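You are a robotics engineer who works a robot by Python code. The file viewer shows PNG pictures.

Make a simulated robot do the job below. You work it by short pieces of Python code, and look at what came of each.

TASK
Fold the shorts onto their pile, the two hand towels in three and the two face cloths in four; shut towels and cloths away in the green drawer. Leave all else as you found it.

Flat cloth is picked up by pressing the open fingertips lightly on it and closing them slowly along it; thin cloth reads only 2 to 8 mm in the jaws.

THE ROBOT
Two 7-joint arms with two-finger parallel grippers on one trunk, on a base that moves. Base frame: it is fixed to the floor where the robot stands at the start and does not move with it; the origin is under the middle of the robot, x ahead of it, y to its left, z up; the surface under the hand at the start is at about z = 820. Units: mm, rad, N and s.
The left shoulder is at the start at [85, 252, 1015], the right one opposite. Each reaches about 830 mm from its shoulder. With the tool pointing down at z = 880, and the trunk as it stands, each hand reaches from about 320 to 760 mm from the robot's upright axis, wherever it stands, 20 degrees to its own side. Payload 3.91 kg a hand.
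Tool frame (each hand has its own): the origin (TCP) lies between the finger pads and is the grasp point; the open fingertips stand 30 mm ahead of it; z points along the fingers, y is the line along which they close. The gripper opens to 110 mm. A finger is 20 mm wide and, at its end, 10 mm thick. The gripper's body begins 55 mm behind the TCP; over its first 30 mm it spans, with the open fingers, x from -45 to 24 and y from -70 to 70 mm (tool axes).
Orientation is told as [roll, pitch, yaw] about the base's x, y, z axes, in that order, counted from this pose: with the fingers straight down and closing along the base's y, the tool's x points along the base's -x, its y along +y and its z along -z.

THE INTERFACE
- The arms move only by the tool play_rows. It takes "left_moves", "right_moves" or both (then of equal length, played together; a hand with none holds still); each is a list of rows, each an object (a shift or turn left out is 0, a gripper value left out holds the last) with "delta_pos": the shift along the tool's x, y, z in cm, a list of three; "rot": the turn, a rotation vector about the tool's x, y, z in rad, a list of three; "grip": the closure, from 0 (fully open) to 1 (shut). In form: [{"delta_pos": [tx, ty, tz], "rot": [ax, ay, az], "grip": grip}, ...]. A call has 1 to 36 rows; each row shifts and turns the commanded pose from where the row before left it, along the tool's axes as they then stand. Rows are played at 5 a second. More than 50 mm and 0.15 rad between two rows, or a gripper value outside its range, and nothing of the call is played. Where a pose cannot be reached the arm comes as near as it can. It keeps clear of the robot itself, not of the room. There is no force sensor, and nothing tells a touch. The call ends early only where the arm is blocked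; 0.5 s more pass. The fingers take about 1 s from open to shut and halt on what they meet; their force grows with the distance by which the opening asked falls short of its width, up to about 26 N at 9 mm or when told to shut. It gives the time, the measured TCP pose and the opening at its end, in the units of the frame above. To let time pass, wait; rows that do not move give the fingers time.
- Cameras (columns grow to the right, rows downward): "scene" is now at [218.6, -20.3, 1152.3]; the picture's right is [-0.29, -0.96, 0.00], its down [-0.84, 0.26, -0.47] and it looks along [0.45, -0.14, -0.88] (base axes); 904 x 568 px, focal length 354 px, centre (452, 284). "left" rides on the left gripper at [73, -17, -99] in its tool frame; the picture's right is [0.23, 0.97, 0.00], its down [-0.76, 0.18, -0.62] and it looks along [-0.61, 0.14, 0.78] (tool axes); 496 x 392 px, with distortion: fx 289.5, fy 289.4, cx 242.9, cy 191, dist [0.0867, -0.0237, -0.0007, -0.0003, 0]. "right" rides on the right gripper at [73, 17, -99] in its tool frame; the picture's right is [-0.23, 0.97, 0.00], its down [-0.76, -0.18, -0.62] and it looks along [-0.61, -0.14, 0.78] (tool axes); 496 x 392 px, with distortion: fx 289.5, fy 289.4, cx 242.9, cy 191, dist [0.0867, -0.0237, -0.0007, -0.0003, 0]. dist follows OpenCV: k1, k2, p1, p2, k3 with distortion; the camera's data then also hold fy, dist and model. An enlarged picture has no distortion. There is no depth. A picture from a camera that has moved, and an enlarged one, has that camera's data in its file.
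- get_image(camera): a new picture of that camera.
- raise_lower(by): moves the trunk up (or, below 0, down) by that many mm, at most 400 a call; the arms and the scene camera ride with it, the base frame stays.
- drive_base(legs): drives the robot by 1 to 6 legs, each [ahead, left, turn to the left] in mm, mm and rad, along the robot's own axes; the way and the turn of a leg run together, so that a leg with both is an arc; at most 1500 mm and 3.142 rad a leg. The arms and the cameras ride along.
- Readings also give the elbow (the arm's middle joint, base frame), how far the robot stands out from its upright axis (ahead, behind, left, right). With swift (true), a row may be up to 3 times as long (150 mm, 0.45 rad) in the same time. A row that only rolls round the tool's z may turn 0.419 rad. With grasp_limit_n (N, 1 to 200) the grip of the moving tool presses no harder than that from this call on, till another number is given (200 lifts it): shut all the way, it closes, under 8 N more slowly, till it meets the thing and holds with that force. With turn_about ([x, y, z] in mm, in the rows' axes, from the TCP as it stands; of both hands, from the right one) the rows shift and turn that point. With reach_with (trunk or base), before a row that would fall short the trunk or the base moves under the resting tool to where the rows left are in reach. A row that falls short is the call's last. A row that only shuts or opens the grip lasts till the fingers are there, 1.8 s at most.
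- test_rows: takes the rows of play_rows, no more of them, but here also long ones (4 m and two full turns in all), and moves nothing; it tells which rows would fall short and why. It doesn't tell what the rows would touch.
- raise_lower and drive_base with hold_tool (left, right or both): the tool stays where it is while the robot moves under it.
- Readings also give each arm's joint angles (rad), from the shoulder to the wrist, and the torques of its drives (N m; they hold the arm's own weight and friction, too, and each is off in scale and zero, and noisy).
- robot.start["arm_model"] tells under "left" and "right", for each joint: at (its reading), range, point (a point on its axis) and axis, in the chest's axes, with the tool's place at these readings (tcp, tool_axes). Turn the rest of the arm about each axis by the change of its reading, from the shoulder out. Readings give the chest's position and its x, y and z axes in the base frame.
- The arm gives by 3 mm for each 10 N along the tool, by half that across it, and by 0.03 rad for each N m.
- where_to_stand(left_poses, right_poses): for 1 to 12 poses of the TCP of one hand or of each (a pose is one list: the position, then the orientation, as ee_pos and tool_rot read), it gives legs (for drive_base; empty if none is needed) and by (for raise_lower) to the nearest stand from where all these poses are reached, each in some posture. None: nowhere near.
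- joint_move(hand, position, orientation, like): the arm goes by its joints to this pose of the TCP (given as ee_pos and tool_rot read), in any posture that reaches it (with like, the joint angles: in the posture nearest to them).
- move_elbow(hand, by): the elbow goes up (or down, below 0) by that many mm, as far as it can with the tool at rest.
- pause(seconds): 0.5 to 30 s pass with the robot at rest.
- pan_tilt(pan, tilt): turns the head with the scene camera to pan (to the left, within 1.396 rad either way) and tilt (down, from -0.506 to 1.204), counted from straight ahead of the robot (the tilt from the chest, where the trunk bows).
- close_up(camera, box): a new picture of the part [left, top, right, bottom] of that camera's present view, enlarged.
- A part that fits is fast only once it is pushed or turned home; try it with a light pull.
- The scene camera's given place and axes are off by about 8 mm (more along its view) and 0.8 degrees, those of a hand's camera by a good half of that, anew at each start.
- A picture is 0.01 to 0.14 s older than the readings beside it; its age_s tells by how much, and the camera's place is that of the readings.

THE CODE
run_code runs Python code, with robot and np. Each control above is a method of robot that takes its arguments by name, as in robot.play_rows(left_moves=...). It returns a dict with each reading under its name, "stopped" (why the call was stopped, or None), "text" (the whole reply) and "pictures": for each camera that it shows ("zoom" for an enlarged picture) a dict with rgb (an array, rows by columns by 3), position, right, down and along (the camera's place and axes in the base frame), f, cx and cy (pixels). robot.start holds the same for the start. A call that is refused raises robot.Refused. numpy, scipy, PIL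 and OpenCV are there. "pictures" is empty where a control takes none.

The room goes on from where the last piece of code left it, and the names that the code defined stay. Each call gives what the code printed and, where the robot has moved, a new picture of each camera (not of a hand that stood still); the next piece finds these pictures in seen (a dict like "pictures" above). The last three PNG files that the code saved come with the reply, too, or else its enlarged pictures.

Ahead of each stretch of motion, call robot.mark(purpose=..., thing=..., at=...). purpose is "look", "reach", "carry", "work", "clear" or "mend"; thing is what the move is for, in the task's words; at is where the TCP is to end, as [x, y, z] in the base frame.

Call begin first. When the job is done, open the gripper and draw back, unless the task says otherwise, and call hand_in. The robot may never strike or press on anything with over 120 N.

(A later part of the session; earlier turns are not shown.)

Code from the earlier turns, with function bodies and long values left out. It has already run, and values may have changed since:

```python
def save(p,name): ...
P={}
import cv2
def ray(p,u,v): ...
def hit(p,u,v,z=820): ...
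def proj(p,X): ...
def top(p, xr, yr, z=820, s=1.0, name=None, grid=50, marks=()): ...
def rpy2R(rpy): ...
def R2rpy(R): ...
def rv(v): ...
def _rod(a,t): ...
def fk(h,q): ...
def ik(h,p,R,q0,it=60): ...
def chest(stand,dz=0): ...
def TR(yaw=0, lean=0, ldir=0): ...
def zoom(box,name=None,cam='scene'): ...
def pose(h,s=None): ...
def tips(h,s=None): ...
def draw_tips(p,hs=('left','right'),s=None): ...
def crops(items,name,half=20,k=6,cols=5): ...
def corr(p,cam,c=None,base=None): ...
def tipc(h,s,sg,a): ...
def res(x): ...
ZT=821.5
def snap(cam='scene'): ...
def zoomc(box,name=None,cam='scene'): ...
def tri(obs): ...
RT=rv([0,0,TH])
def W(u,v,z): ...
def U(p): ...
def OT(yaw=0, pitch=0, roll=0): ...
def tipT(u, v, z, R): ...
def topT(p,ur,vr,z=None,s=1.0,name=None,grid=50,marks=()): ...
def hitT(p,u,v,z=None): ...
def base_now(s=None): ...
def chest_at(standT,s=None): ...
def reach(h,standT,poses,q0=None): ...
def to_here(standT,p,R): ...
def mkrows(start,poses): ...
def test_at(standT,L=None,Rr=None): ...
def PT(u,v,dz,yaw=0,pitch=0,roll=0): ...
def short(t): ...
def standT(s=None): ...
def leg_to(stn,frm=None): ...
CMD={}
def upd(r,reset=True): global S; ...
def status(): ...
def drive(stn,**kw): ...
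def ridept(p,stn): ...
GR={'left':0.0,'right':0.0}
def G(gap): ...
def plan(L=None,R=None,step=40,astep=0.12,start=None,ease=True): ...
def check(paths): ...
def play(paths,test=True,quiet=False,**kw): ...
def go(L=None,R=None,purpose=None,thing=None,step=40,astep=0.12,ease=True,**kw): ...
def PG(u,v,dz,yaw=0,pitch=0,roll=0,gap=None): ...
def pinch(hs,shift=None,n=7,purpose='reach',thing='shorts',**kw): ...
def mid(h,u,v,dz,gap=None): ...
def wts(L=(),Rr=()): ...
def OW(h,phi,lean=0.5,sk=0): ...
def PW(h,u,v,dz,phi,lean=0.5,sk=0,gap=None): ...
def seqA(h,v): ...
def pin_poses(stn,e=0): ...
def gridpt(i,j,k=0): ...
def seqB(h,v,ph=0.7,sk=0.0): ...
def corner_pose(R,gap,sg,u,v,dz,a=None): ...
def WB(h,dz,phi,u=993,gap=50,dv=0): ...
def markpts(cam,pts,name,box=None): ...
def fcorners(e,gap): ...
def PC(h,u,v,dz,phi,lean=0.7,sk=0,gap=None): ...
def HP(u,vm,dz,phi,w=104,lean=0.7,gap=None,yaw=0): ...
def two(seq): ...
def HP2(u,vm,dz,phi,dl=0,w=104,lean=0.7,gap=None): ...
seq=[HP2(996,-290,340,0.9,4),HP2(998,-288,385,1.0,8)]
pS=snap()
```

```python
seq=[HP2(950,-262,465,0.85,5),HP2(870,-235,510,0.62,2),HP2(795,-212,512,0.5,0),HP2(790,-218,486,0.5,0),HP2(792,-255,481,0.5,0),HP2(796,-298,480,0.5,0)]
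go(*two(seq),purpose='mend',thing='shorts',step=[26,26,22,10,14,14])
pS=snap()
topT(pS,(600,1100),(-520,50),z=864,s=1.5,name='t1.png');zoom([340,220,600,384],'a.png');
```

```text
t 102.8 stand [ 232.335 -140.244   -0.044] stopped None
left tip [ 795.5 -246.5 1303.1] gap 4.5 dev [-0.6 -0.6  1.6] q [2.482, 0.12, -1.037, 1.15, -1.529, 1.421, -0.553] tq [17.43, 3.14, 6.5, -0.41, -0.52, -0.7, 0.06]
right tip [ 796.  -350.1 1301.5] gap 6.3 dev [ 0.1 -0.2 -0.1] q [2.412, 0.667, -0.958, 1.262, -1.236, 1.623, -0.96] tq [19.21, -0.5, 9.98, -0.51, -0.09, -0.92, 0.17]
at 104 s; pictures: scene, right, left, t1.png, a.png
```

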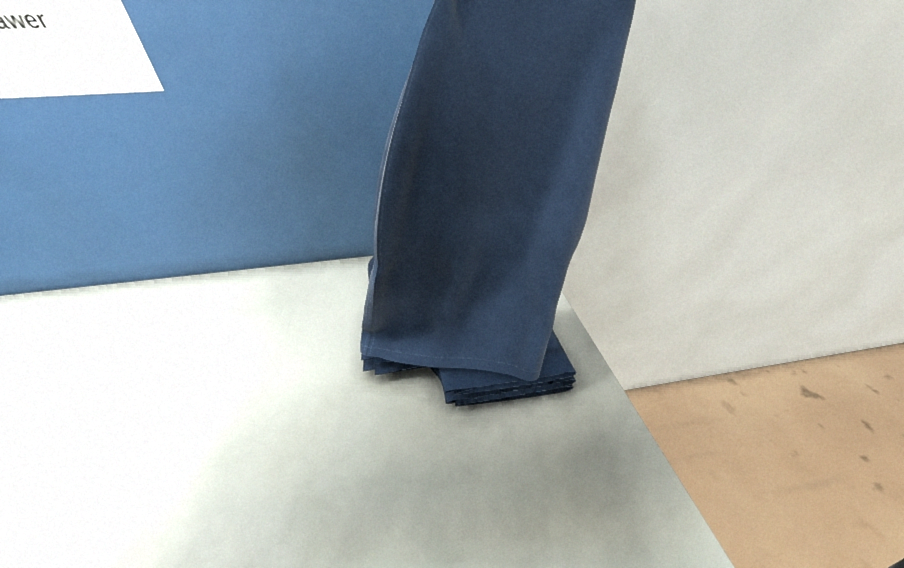

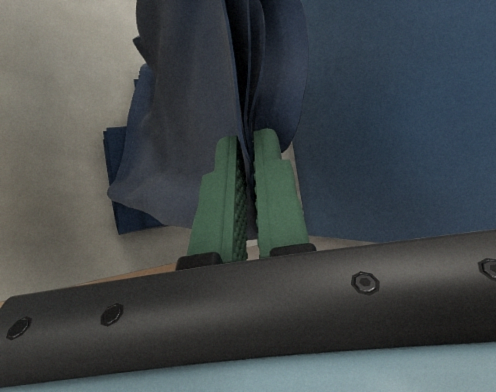

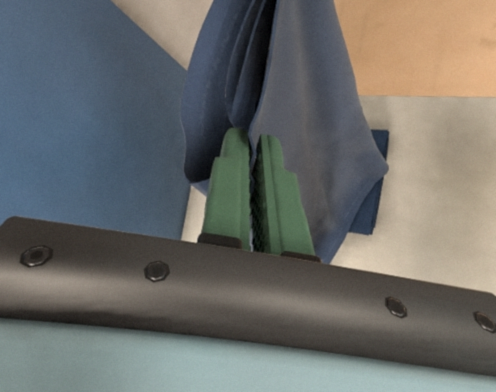

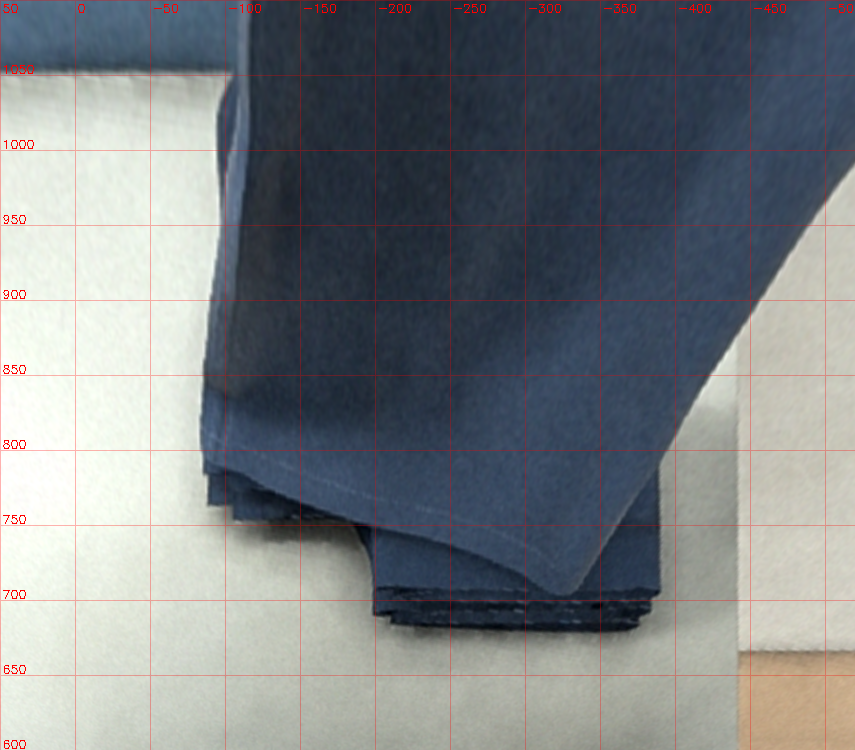

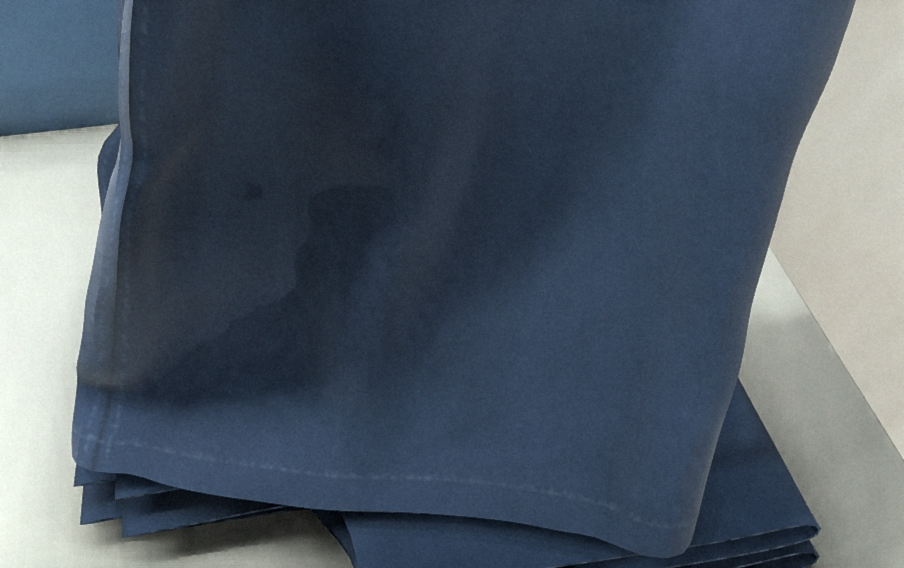

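```python
seq=[HP2(855,-300,462,0.6,2),HP2(930,-300,415,0.8,4),HP2(998,-300,358,0.92,4)]
go(*two(seq),purpose='carry',thing='shorts',step=20)
pS=snap()
topT(pS,(600,1100),(-520,50),z=866,s=1.5,name='t1.png');zoom([340,220,600,384],'a.png');
```

```text
t 107.3 stand [ 232.235 -140.238   -0.044] stopped None
left tip [ 998.1 -248.5 1183. ] gap 4.8 dev [ 0.  -0.5  1.5] q [2.248, -0.017, -1.14, 0.7, -1.74, 0.911, -1.204] tq [22.15, 1.33, 6.02, 2.13, -0.15, -1.27, -0.1]
right tip [ 997.8 -351.5 1178.2] gap 6.3 dev [-0.2  0.5  0.8] q [2.126, 0.485, -0.969, 0.876, -1.401, 1.094, -1.641] tq [24.67, 0.11, 9.52, 4.43, 0.54, -1.36, 0.14]
at 109 s; pictures: scene, right, left, t1.png, a.png
```

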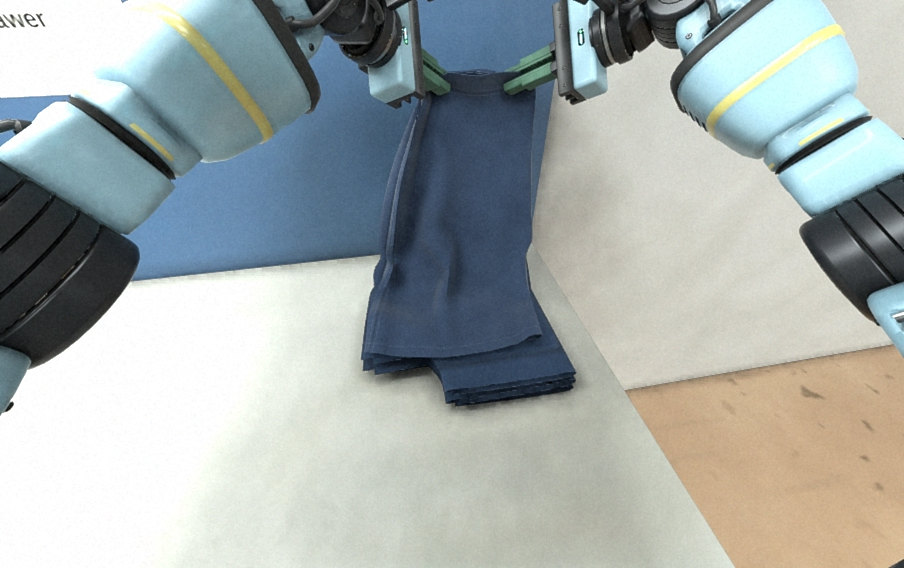

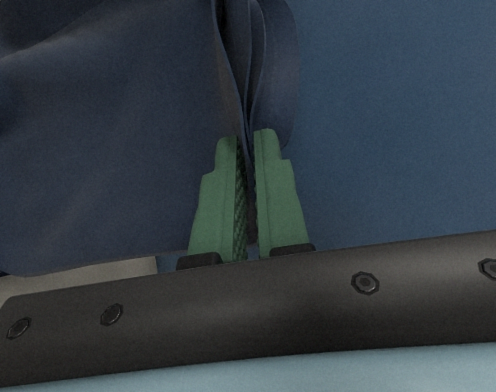

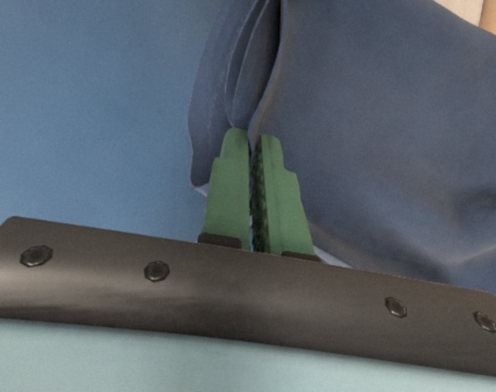

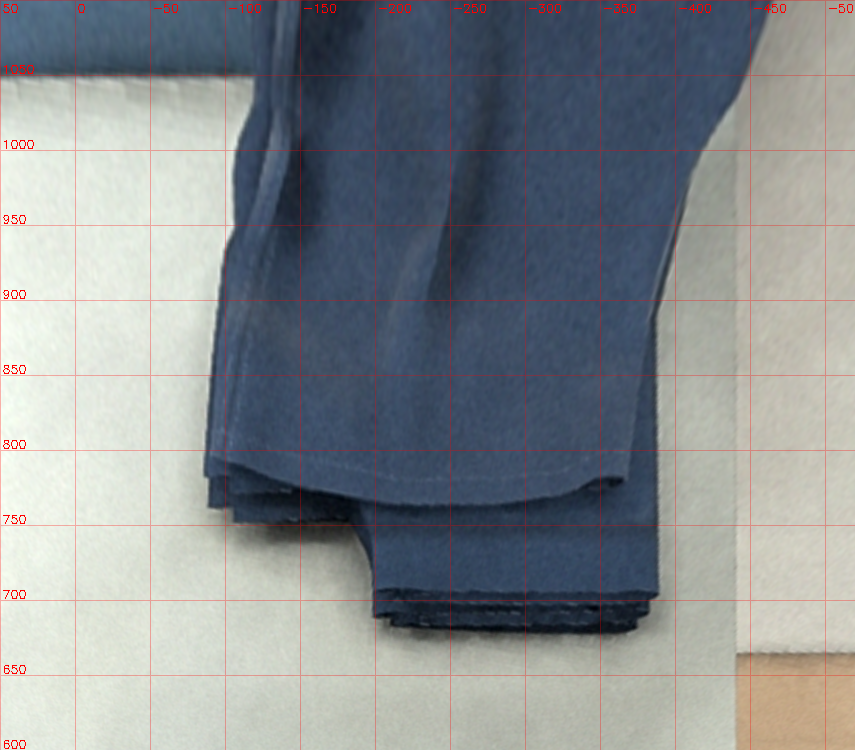

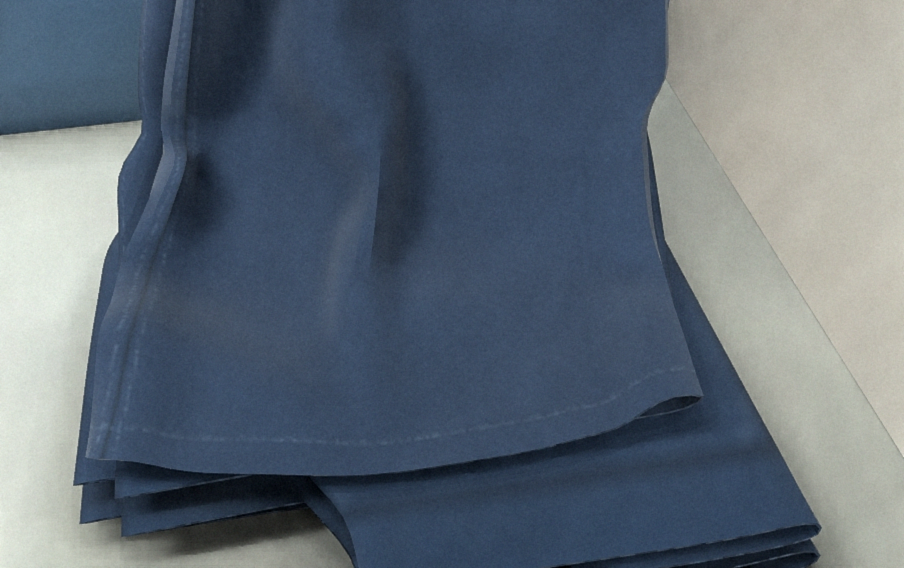

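```python
seq=[HP2(998,-305,325,0.85,6),HP2(985,-306,290,0.75,6)]
go(*two(seq),purpose='work',thing='shorts',step=15)
pS=snap()
topT(pS,(600,1100),(-520,50),z=866,s=1.5,name='t1.png');zoom([340,220,600,384],'a.png');
```

```text
t 110.2 stand [ 232.335 -140.244   -0.044] stopped None
left tip [ 985.2 -254.1 1116.6] gap 4.8 dev [ 0.1 -0.1  2.1] q [2.178, -0.021, -1.166, 0.721, -1.717, 0.981, -1.127] tq [22.06, 0.46, 6.63, 2.12, 0.04, -0.93, -0.1]
right tip [ 985.4 -357.2 1109.7] gap 6.3 dev [0.5 0.7 1.3] q [2.039, 0.518, -0.981, 0.906, -1.363, 1.152, -1.592] tq [23.58, 0.27, 9.59, 5.04, 0.52, -1.09, 0.25]
at 111 s; pictures: scene, right, left, t1.png, a.png
```

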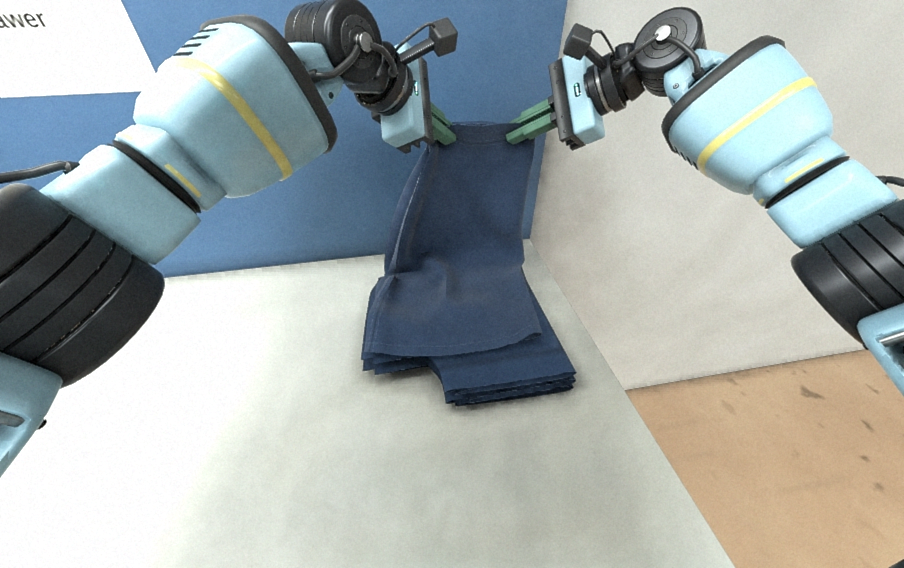

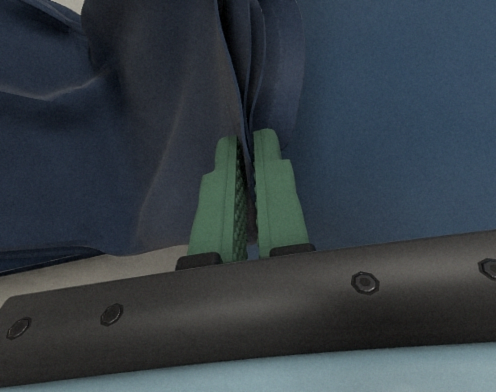

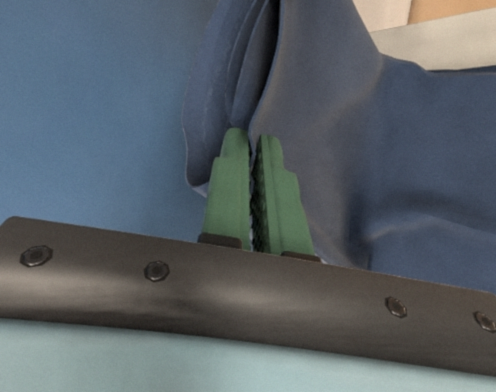

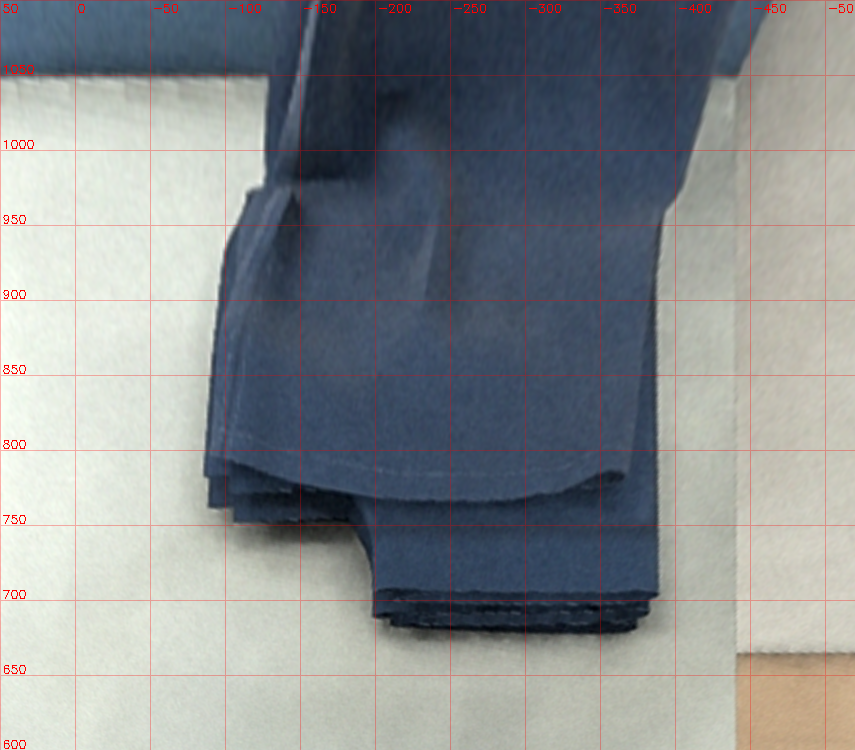

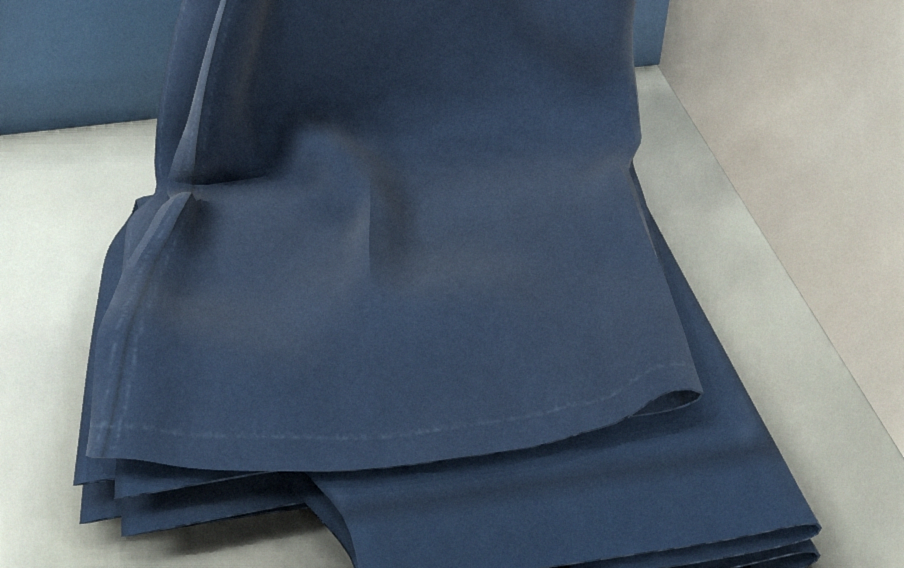

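```python
seq=[HP2(905,-302,272,0.75,4),HP2(820,-299,212,0.78,2),HP2(760,-297,125,0.82,0),HP2(738,-296,66,0.85,0)]
go(*two(seq),purpose='work',thing='shorts',step=[28,30,26,16])
pS=snap()
topT(pS,(600,1100),(-520,50),z=875,s=1.5,name='t1.png');zoom([340,220,600,410],'a.png');
```

```text
t 114.2 stand [ 232.235 -140.238   -0.044] stopped None
left tip [ 738.2 -244.9  889. ] gap 4.8 dev [ 0.3 -0.8  1.6] q [1.63, 0.421, -1.457, 2.049, -2.779, 0.984, -0.063] tq [14.63, -0.46, 8.54, 3.38, -0.94, -0.47, -0.09]
right tip [ 737.2 -347.6  888.7] gap 6.3 dev [-0.7  0.3  1.2] q [1.358, 1.225, -1.122, 2.171, -1.927, 0.463, -1.018] tq [12.46, 5.84, 11.72, 3.04, 0.05, -0.99, 0.23]
at 114 s; pictures: scene, right, left, t1.png, a.png
```

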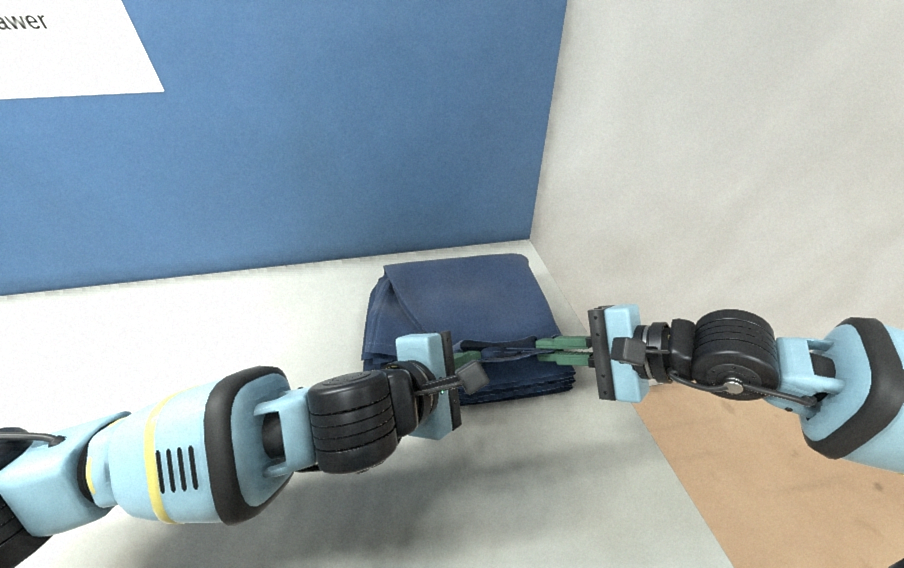

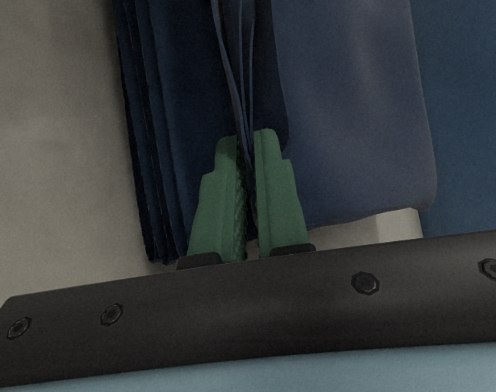

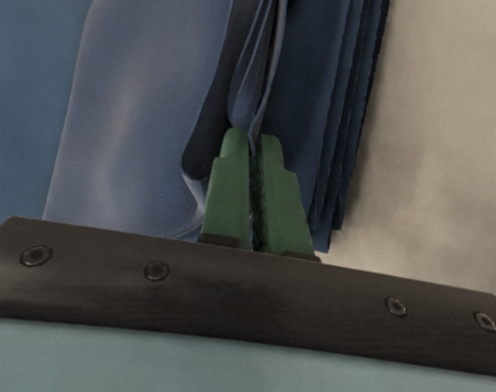

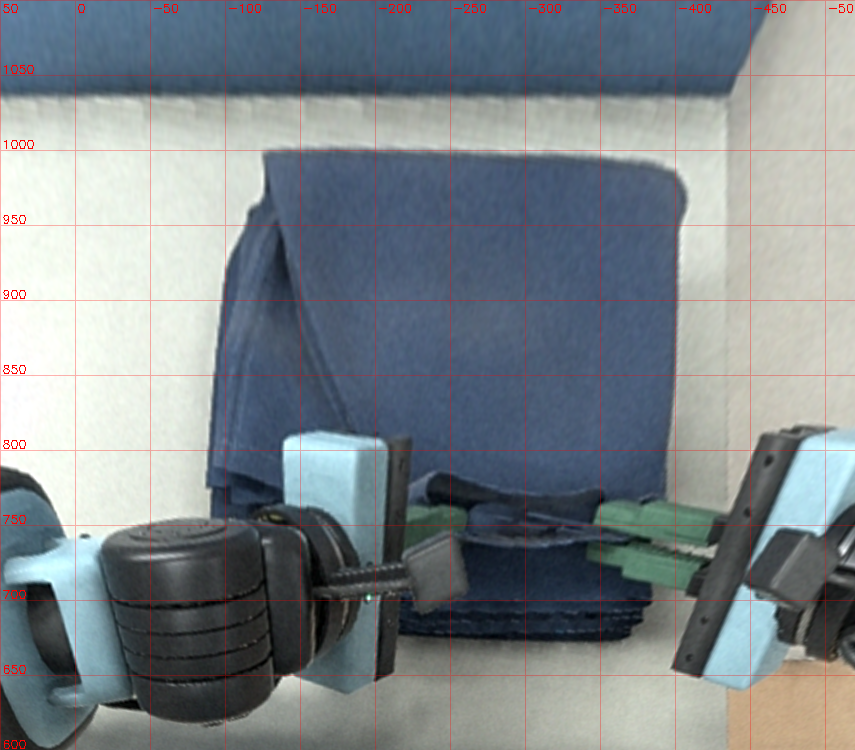

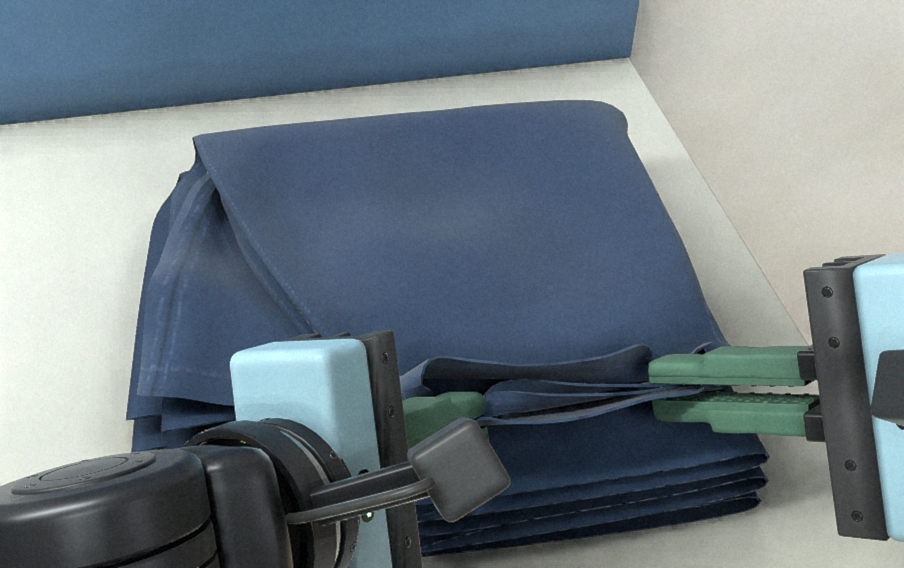

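```python
a=HP2(724,-295,58,0.95,0); b=HP2(722,-295,60,0.95,0,gap=26)
def back(e,d,up=0,gap=None): return (e[0]-e[1][:,2]*d+np.array([0,0,up]),e[1],None if gap is None else G(gap))
L=[a[0],b[0],back(b[0],55,2,30),PC('left',660,-110,170,0.5,0.55,0,50)]
Rr=[a[1],b[1],back(b[1],55,2,30),PC('right',660,-470,170,0.5,0.55,0,50)]
go(L,Rr,purpose='clear',thing='shorts',step=[10,10,18,35])
pS=snap()
topT(pS,(600,1100),(-520,50),z=875,s=1.5,name='t1.png');zoom([330,220,630,410],'a.png');
```

```text
NOT PLAYED: left hand would fall short: row 2, 4 (row 2: joint 5 at its end (1 is at the shoulder); short by 7.0 mm and 0.035 rad; another posture of the arm reaches the last pose; with reach_with the robot looks for a place from which the rows are in reach)
Traceback (most recent call last):
  File "code60", line 5, in <module>
    go(L,Rr,purpose='clear',thing='shorts',step=[10,10,18,35])
    ~~^^^^^^^^^^^^^^^^^^^^^^^^^^^^^^^^^^^^^^^^^^^^^^^^^^^^^^^^
  File "code17", line 54, in go
    return play(paths,**kw)
  File "code17", line 40, in play
    if 'every row is in reach' not in t: print('NOT PLAYED:',t); raise RuntimeError('reach')
                                                                 ^^^^^^^^^^^^^^^^^^^^^^^^^^^
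RuntimeError: reach
at 114 s; pictures: scene
```

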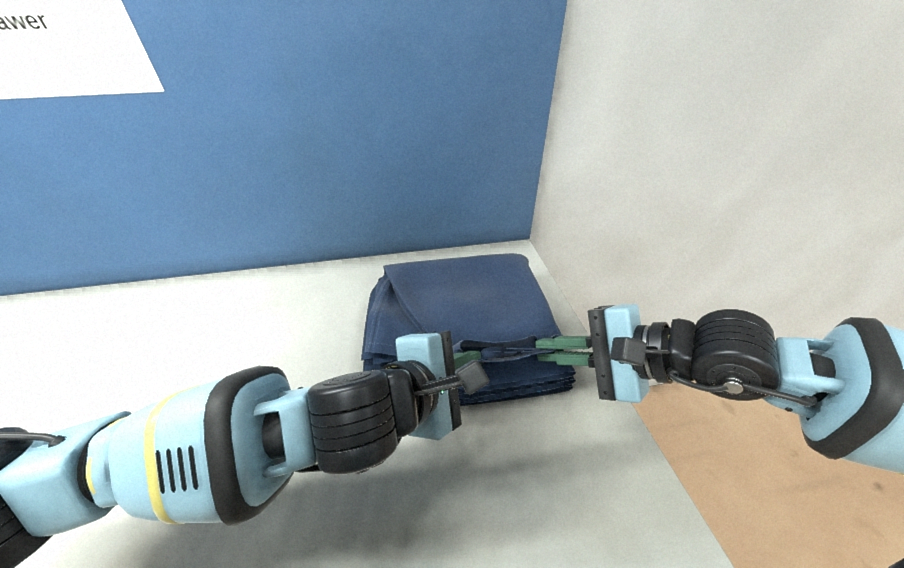

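```python
a=HP2(724,-295,58,0.8,0); b=HP2(722,-295,60,0.78,0,gap=26)
bl=back(b[0],55,2,30); bl=(bl[0],OW('left',0.7,0.7),bl[2])
L=[a[0],b[0],bl,PC('left',660,-110,170,0.4,0.55,0,50)]
Rr=[a[1],b[1],back(b[1],55,2,30),PC('right',660,-470,170,0.4,0.55,0,50)]
go(L,Rr,purpose='clear',thing='shorts',step=[10,10,18,35])
pS=snap()
topT(pS,(600,1100),(-520,50),z=875,s=1.5,name='t1.png');zoom([330,220,630,410],'a.png');
```

```text
t 116.8 stand [ 232.229 -140.338   -0.044] stopped None
left tip [ 659.3 -110.1  992.2] gap 50.4 dev [-0.8 -0.   0.6] q [1.909, 0.74, -1.182, 2.365, -1.864, 1.311, -0.033] tq [13.93, 0.37, 7.74, 0.3, -0.46, -0.53, -0.01]
right tip [ 659.2 -470.2  992. ] gap 50.1 dev [-0.9 -0.2  0.4] q [1.583, 1.531, -0.88, 2.161, -1.197, 1.131, -1.138] tq [9.1, 4.96, 11.87, 0.15, 0.28, -0.92, 0.16]
at 117 s; pictures: scene, right, left, t1.png, a.png
```

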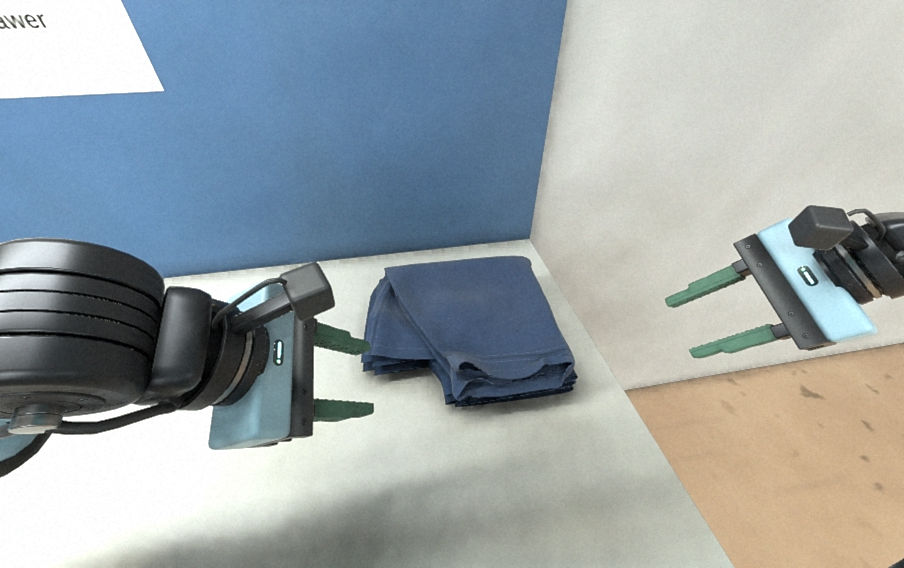

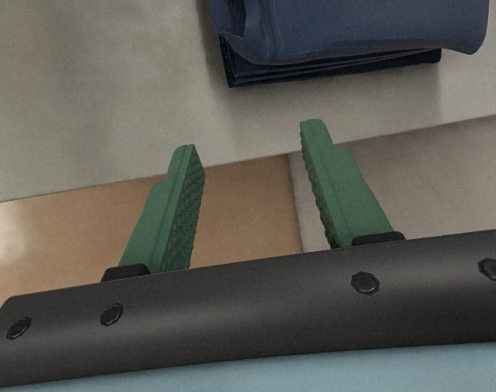

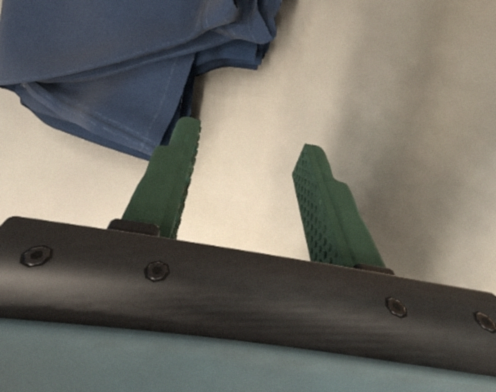

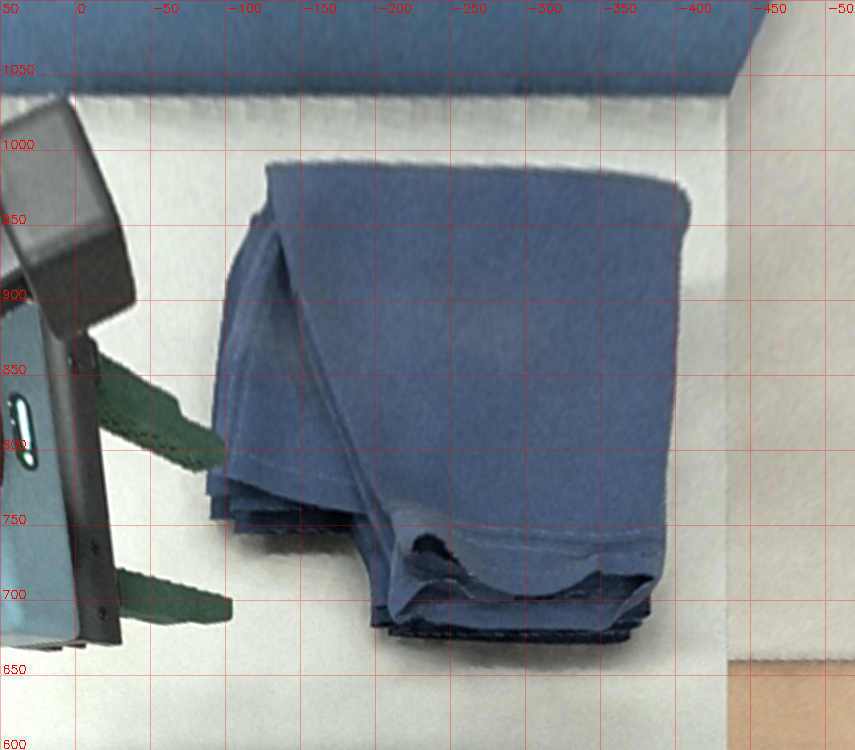

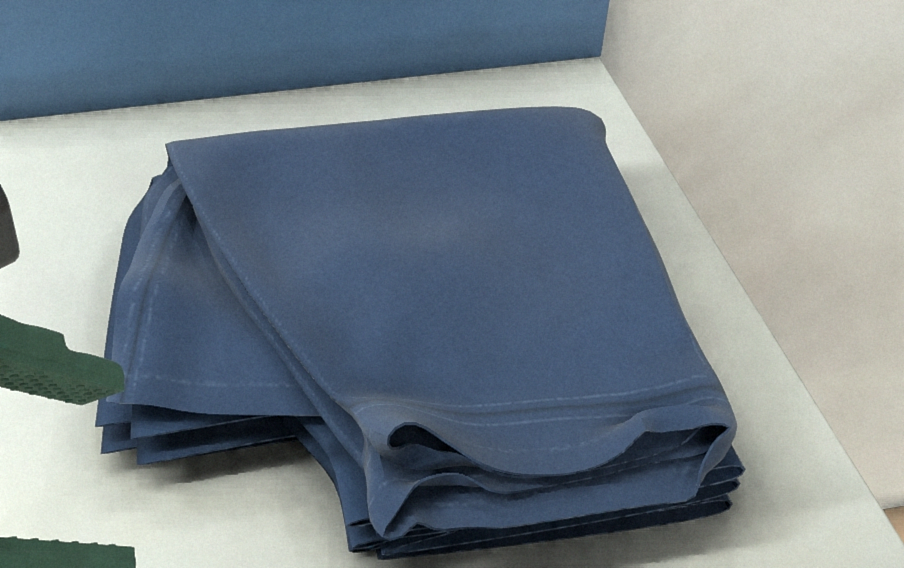

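```python
stn=(235,860,0)
robot.mark(purpose="reach", thing="hand towel (teal)", at=ridept(pose('left')[0],stn).tolist())
drive(stn)
r=robot.pan_tilt(pan=0.1,tilt=0.8); upd(r)
pS=snap(); P['T0']=pS
topT(pS,(350,1130),(450,1500),s=1.0,name='t1.png');
```

```text
t 125.7 stand [233.775 850.796  -0.01 ] stopped None
left tip [662.4 898.2 992.4] gap 50.4 dev [0. 0. 0.] q [1.909, 0.737, -1.18, 2.363, -1.864, 1.312, -0.033] tq [13.11, 1.13, 7.16, 0.3, -0.56, -0.66, -0.13]
right tip [674.3 539.  991.9] gap 50.1 dev [0. 0. 0.] q [1.583, 1.529, -0.88, 2.159, -1.201, 1.131, -1.136] tq [8.99, 5.39, 11.51, -0.41, 0.31, -0.94, 0.14]
at 127 s; pictures: scene, right, left, t1.png
```

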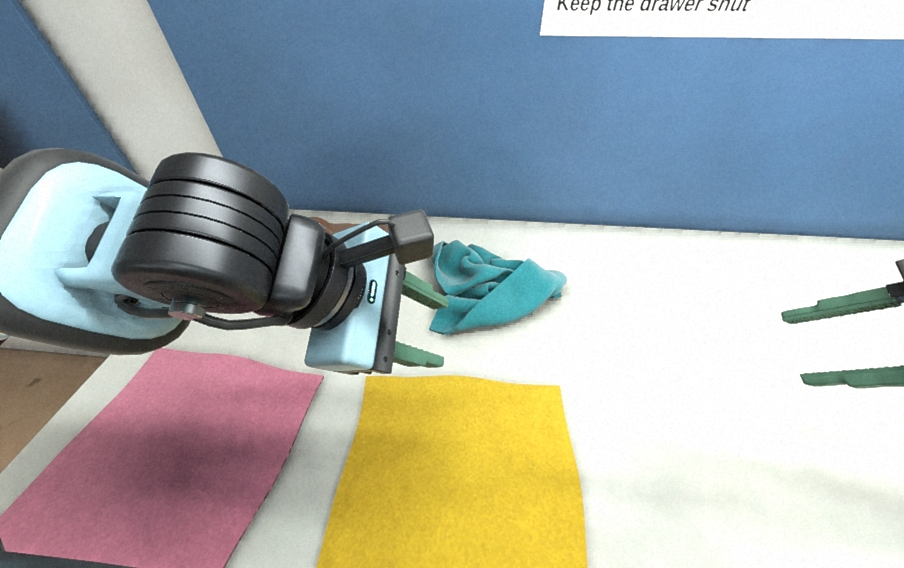

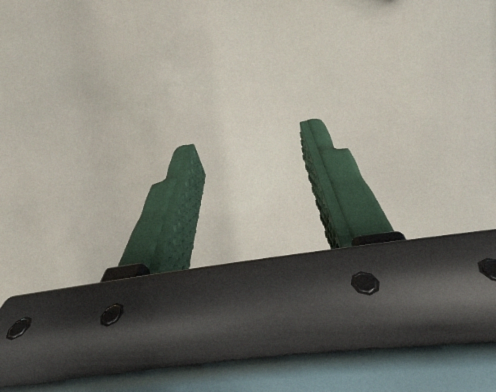

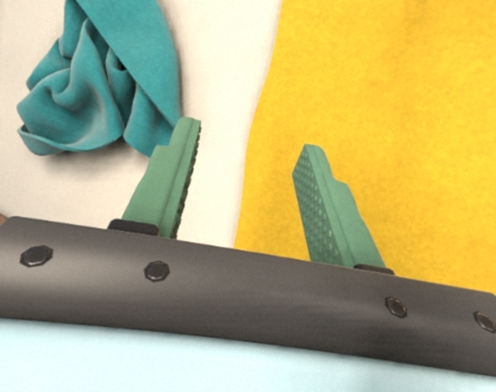

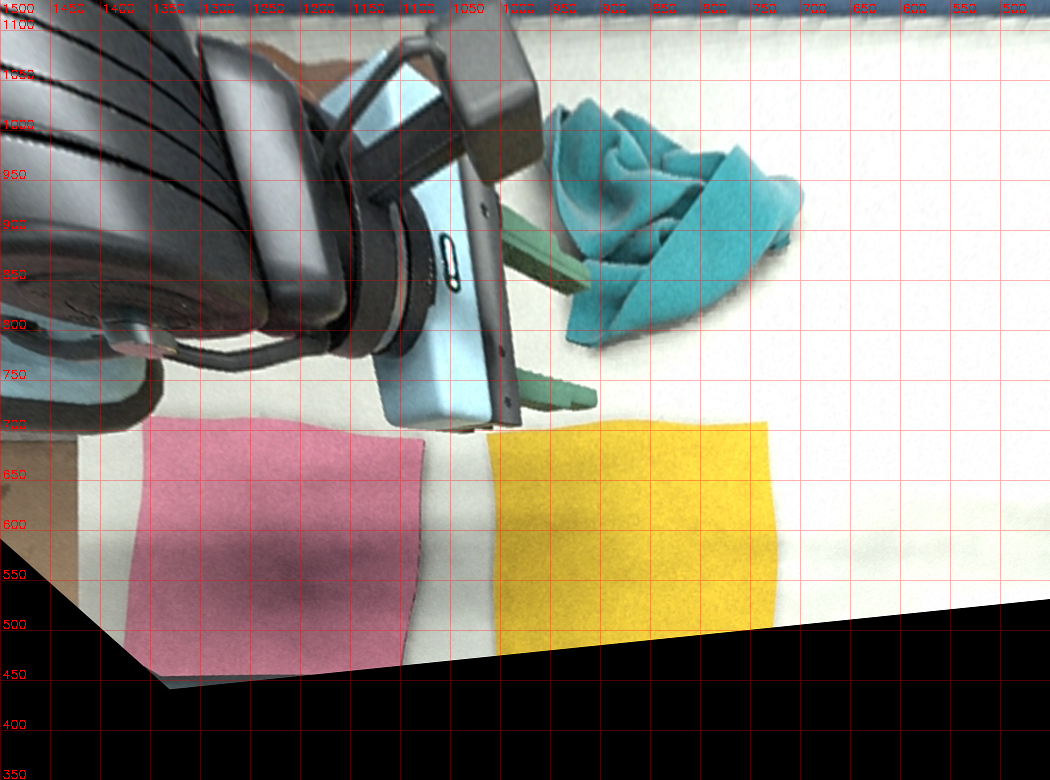

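```python
zS=zoomc([410,225,590,338],'a.png');zL=zoomc([0,0,220,174],'b.png','left')
im=cv2.resize(P['s4']['rgb'][150:200,140:240],None,fx=8,fy=8,interpolation=cv2.INTER_CUBIC)
```

```text
at 127 s; pictures: a.png, b.png
```

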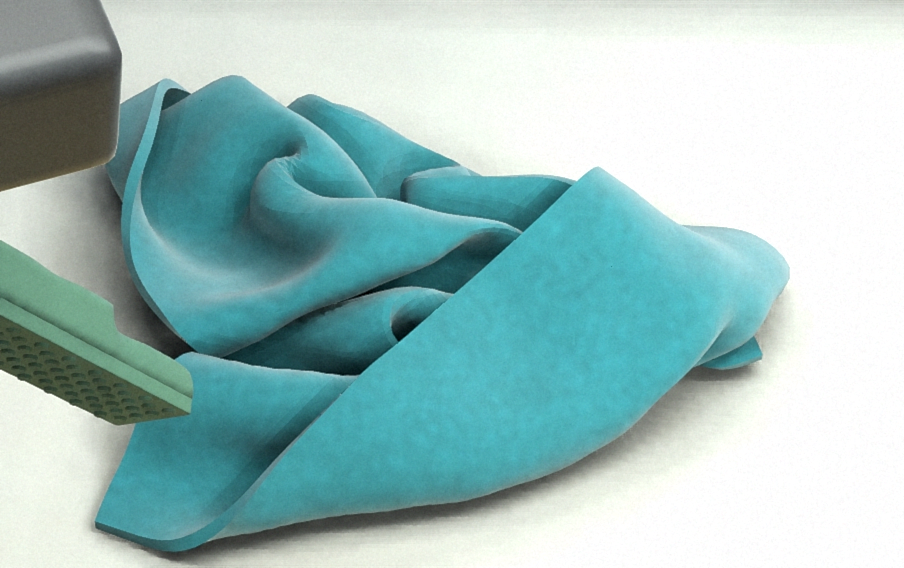

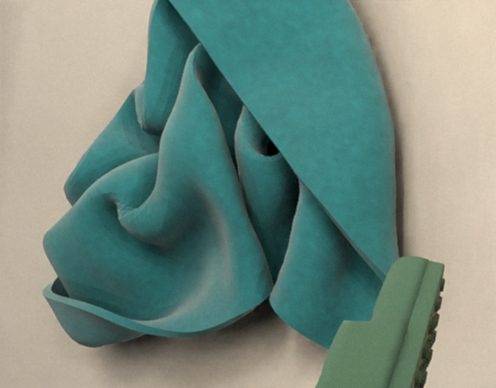

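```python
C1=hitT(zS,96,527,ZT+1.5); print(C1,hitT(zS,165,552,ZT+1),hitT(zS,130,435,ZT+8),hitT(zS,762,357,ZT+3))
print('peak',U(tri([(zS,452,294),(zL,232,85)])),U(tri([(zS,352,376),(zL,300,180)])))
def edgegrip(h,c,d,gap=45,out=7,dz=0,roll=0.08,pitch=0,flip=False,yawref=None):
    """outer finger stands 'out' mm outside point c; d: direction into the cloth. returns pose, sign of the outer finger"""
    d=np.array(d,float)/np.linalg.norm(d); best=None
    ref=yawref if yawref is not None else (0.7 if h=='left' else -0.7)
    for sg in(1,-1):
        y=-sg*d; psi=np.arctan2(-y[0],y[1]); psi=ref+(psi-ref+np.pi)%(2*np.pi)-np.pi
        if best is None or abs(psi-ref)<abs(best[0]-ref): best=(psi,sg)
    psi,sg=best; R=OT(psi,pitch,-sg*roll); o=np.array(c[:2])-d*out
    return corner_pose(R,gap,sg,o[0],o[1],dz),sg,psi
e,sg,psi=edgegrip('left',C1,[0.66,-0.75],dz=25); print(sg,psi,[U(q) for q in fcorners(e,45)])
go(L=[PG(750,925,110,1.0,0,0,45),e],purpose='reach',thing='hand towel (teal)',step=[40,28])
e0=edgegrip('left',C1,[0.66,-0.75],dz=0)[0]
markpts('left',fcorners(e0,45)+[W(*C1)],'a.png',[110,30,410,267]);
```

```text
[789.511 933.695 823.   ] [782.    910.102 822.5  ] [824.192 926.953 829.5  ] [885.533 709.982 824.5  ]
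peak [857.83  822.228 879.461] [835.397 852.656 857.125]
1 0.7216548508647609 [array([822.027, 911.882, 850.096]), array([807.013, 898.669, 850.096]), array([792.394, 945.556, 846.5  ]), array([777.379, 932.343, 846.5  ])]
t 129.7 stand [233.763 850.596  -0.01 ] stopped None
left tip [800.3 921.7 848.5] gap 44.7 dev [ 0.6 -0.5  0.2] q [1.925, 0.372, -1.473, 1.482, -1.738, 1.525, -1.311] tq [18.58, 1.42, 8.42, 1.03, -0.07, -0.17, -0.12]
right tip [674.3 538.3 991.9] gap 50.1 dev [ 0.1 -0.1  0. ] q [1.583, 1.529, -0.88, 2.159, -1.201, 1.131, -1.136] tq [8.8, 4.96, 11.21, -0.46, 0.34, -1.05, 0.21]
at 130 s; pictures: scene, left, a.png
```

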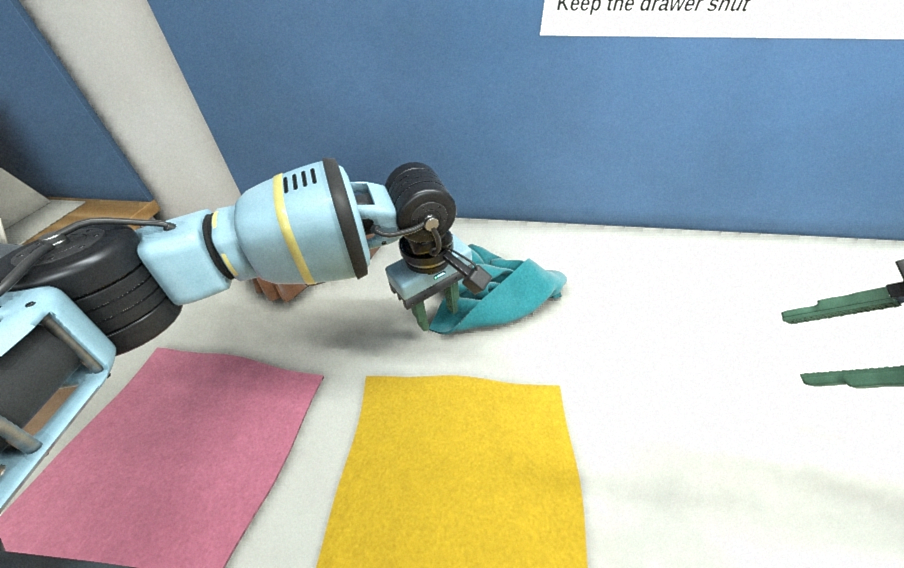

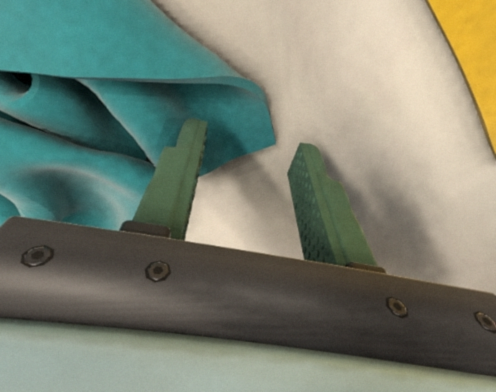

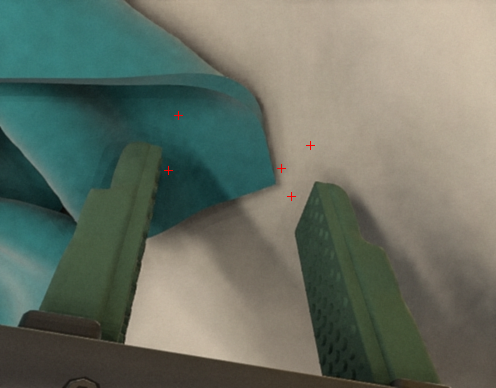

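```python
zl=zoomc([110,30,410,267],None,'left')
C1b=hitT(zl,276,185,ZT+4); print(C1b,U(tri([(zl,276,185),(zS,96,523)])))
f=lambda dz:edgegrip('left',C1b,[0.66,-0.75],dz=dz)[0]
go(L=[f(8),f(-1)],purpose='reach',thing='hand towel (teal)',step=[10,5])
```

```text
[793.663 937.027 825.5  ] [792.944 935.862 823.132]
t 130.9 stand [233.763 850.596  -0.01 ] stopped None
left tip [804.3 925.2 824.1] gap 44.7 dev [ 0.4 -0.3  1.8] q [1.89, 0.372, -1.491, 1.454, -1.766, 1.484, -1.335] tq [17.36, -0.25, 7.84, 1.74, -0.14, -0.19, -0.01]
right tip [674.1 538.5 992. ] gap 50.1 dev [-0.1  0.   0.1] q [1.583, 1.529, -0.88, 2.159, -1.201, 1.131, -1.136] tq [9.0, 4.49, 11.13, -0.62, 0.35, -0.95, 0.2]
at 131 s; pictures: scene, left, 356_zoom.png
```

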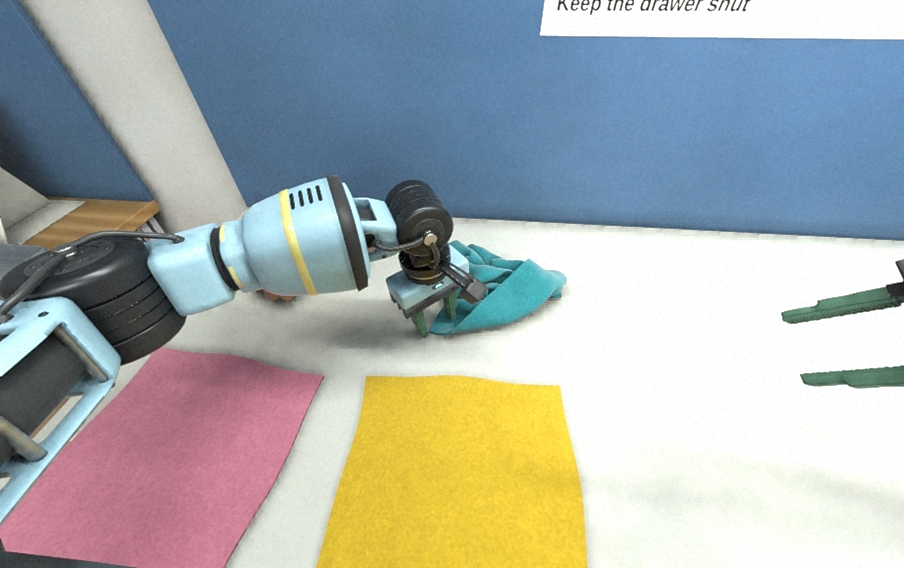

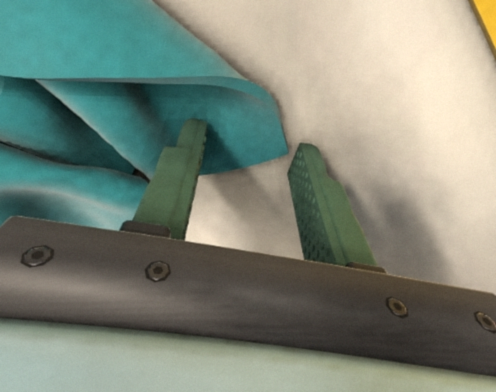

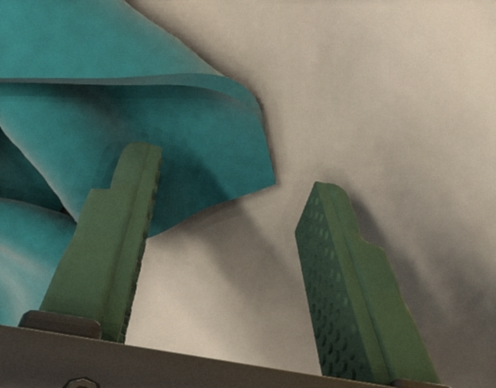

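```python
def sweep_path(h,sg,gmin=8,droll=0.06,dg=6.5,frac=1.0):
    p,R=CMD[h]; g0=110*(1-GR[h]); a=10*np.sign(-R[2,0]) if abs(R[2,0])>0.02 else 0
    c=p+R@np.array([a,-sg*g0/2,30]); y=R[:,1].copy(); y[2]=0; y/=np.linalg.norm(y)
    ax=np.cross([0,0,1],sg*y)   # turning about it lowers the outer finger
    n=int(np.ceil(g0/dg)); out=[]
    for i in range(1,n+2):
        g=max(0,g0*(1-i/n)); ge=max(g,gmin); R1=rv(ax*droll*min(1,(g0-ge)/(0.5*g0)))@R
        cc=c+sg*y*(1-frac)*(g0-ge)
        out.append((cc-R1@np.array([a,-sg*ge/2,30]),R1,G(g)))
    return out
def sweep(sgs,thing,**kw):
    paths={h:sweep_path(h,sg,**kw) for h,sg in sgs.items()}
    n=max(len(p) for p in paths.values())
    for h in paths: paths[h]+= [paths[h][-1]]*(n-len(paths[h]))
    robot.mark(purpose='reach',thing=thing,at=next(iter(paths.values()))[-1][0].tolist())
    return play(paths)
sweep({'left':1},'hand towel (teal)')
zoom([130,60,390,265],'a.png','left');
```

```text
t 137.8 stand [233.763 850.596  -0.01 ] stopped None
left tip [816.  911.9 825. ] gap 6.9 dev [-0.   0.2  1.5] q [1.881, 0.356, -1.478, 1.428, -1.787, 1.435, -1.346] tq [17.6, 0.11, 7.7, 1.65, -0.13, -0.28, 0.03]
right tip [674.  538.5 992. ] gap 50.1 dev [-0.2  0.   0.1] q [1.583, 1.529, -0.88, 2.159, -1.201, 1.131, -1.136] tq [8.93, 4.96, 11.58, -0.19, 0.34, -0.89, 0.17]
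at 138 s; pictures: scene, left, a.png
```

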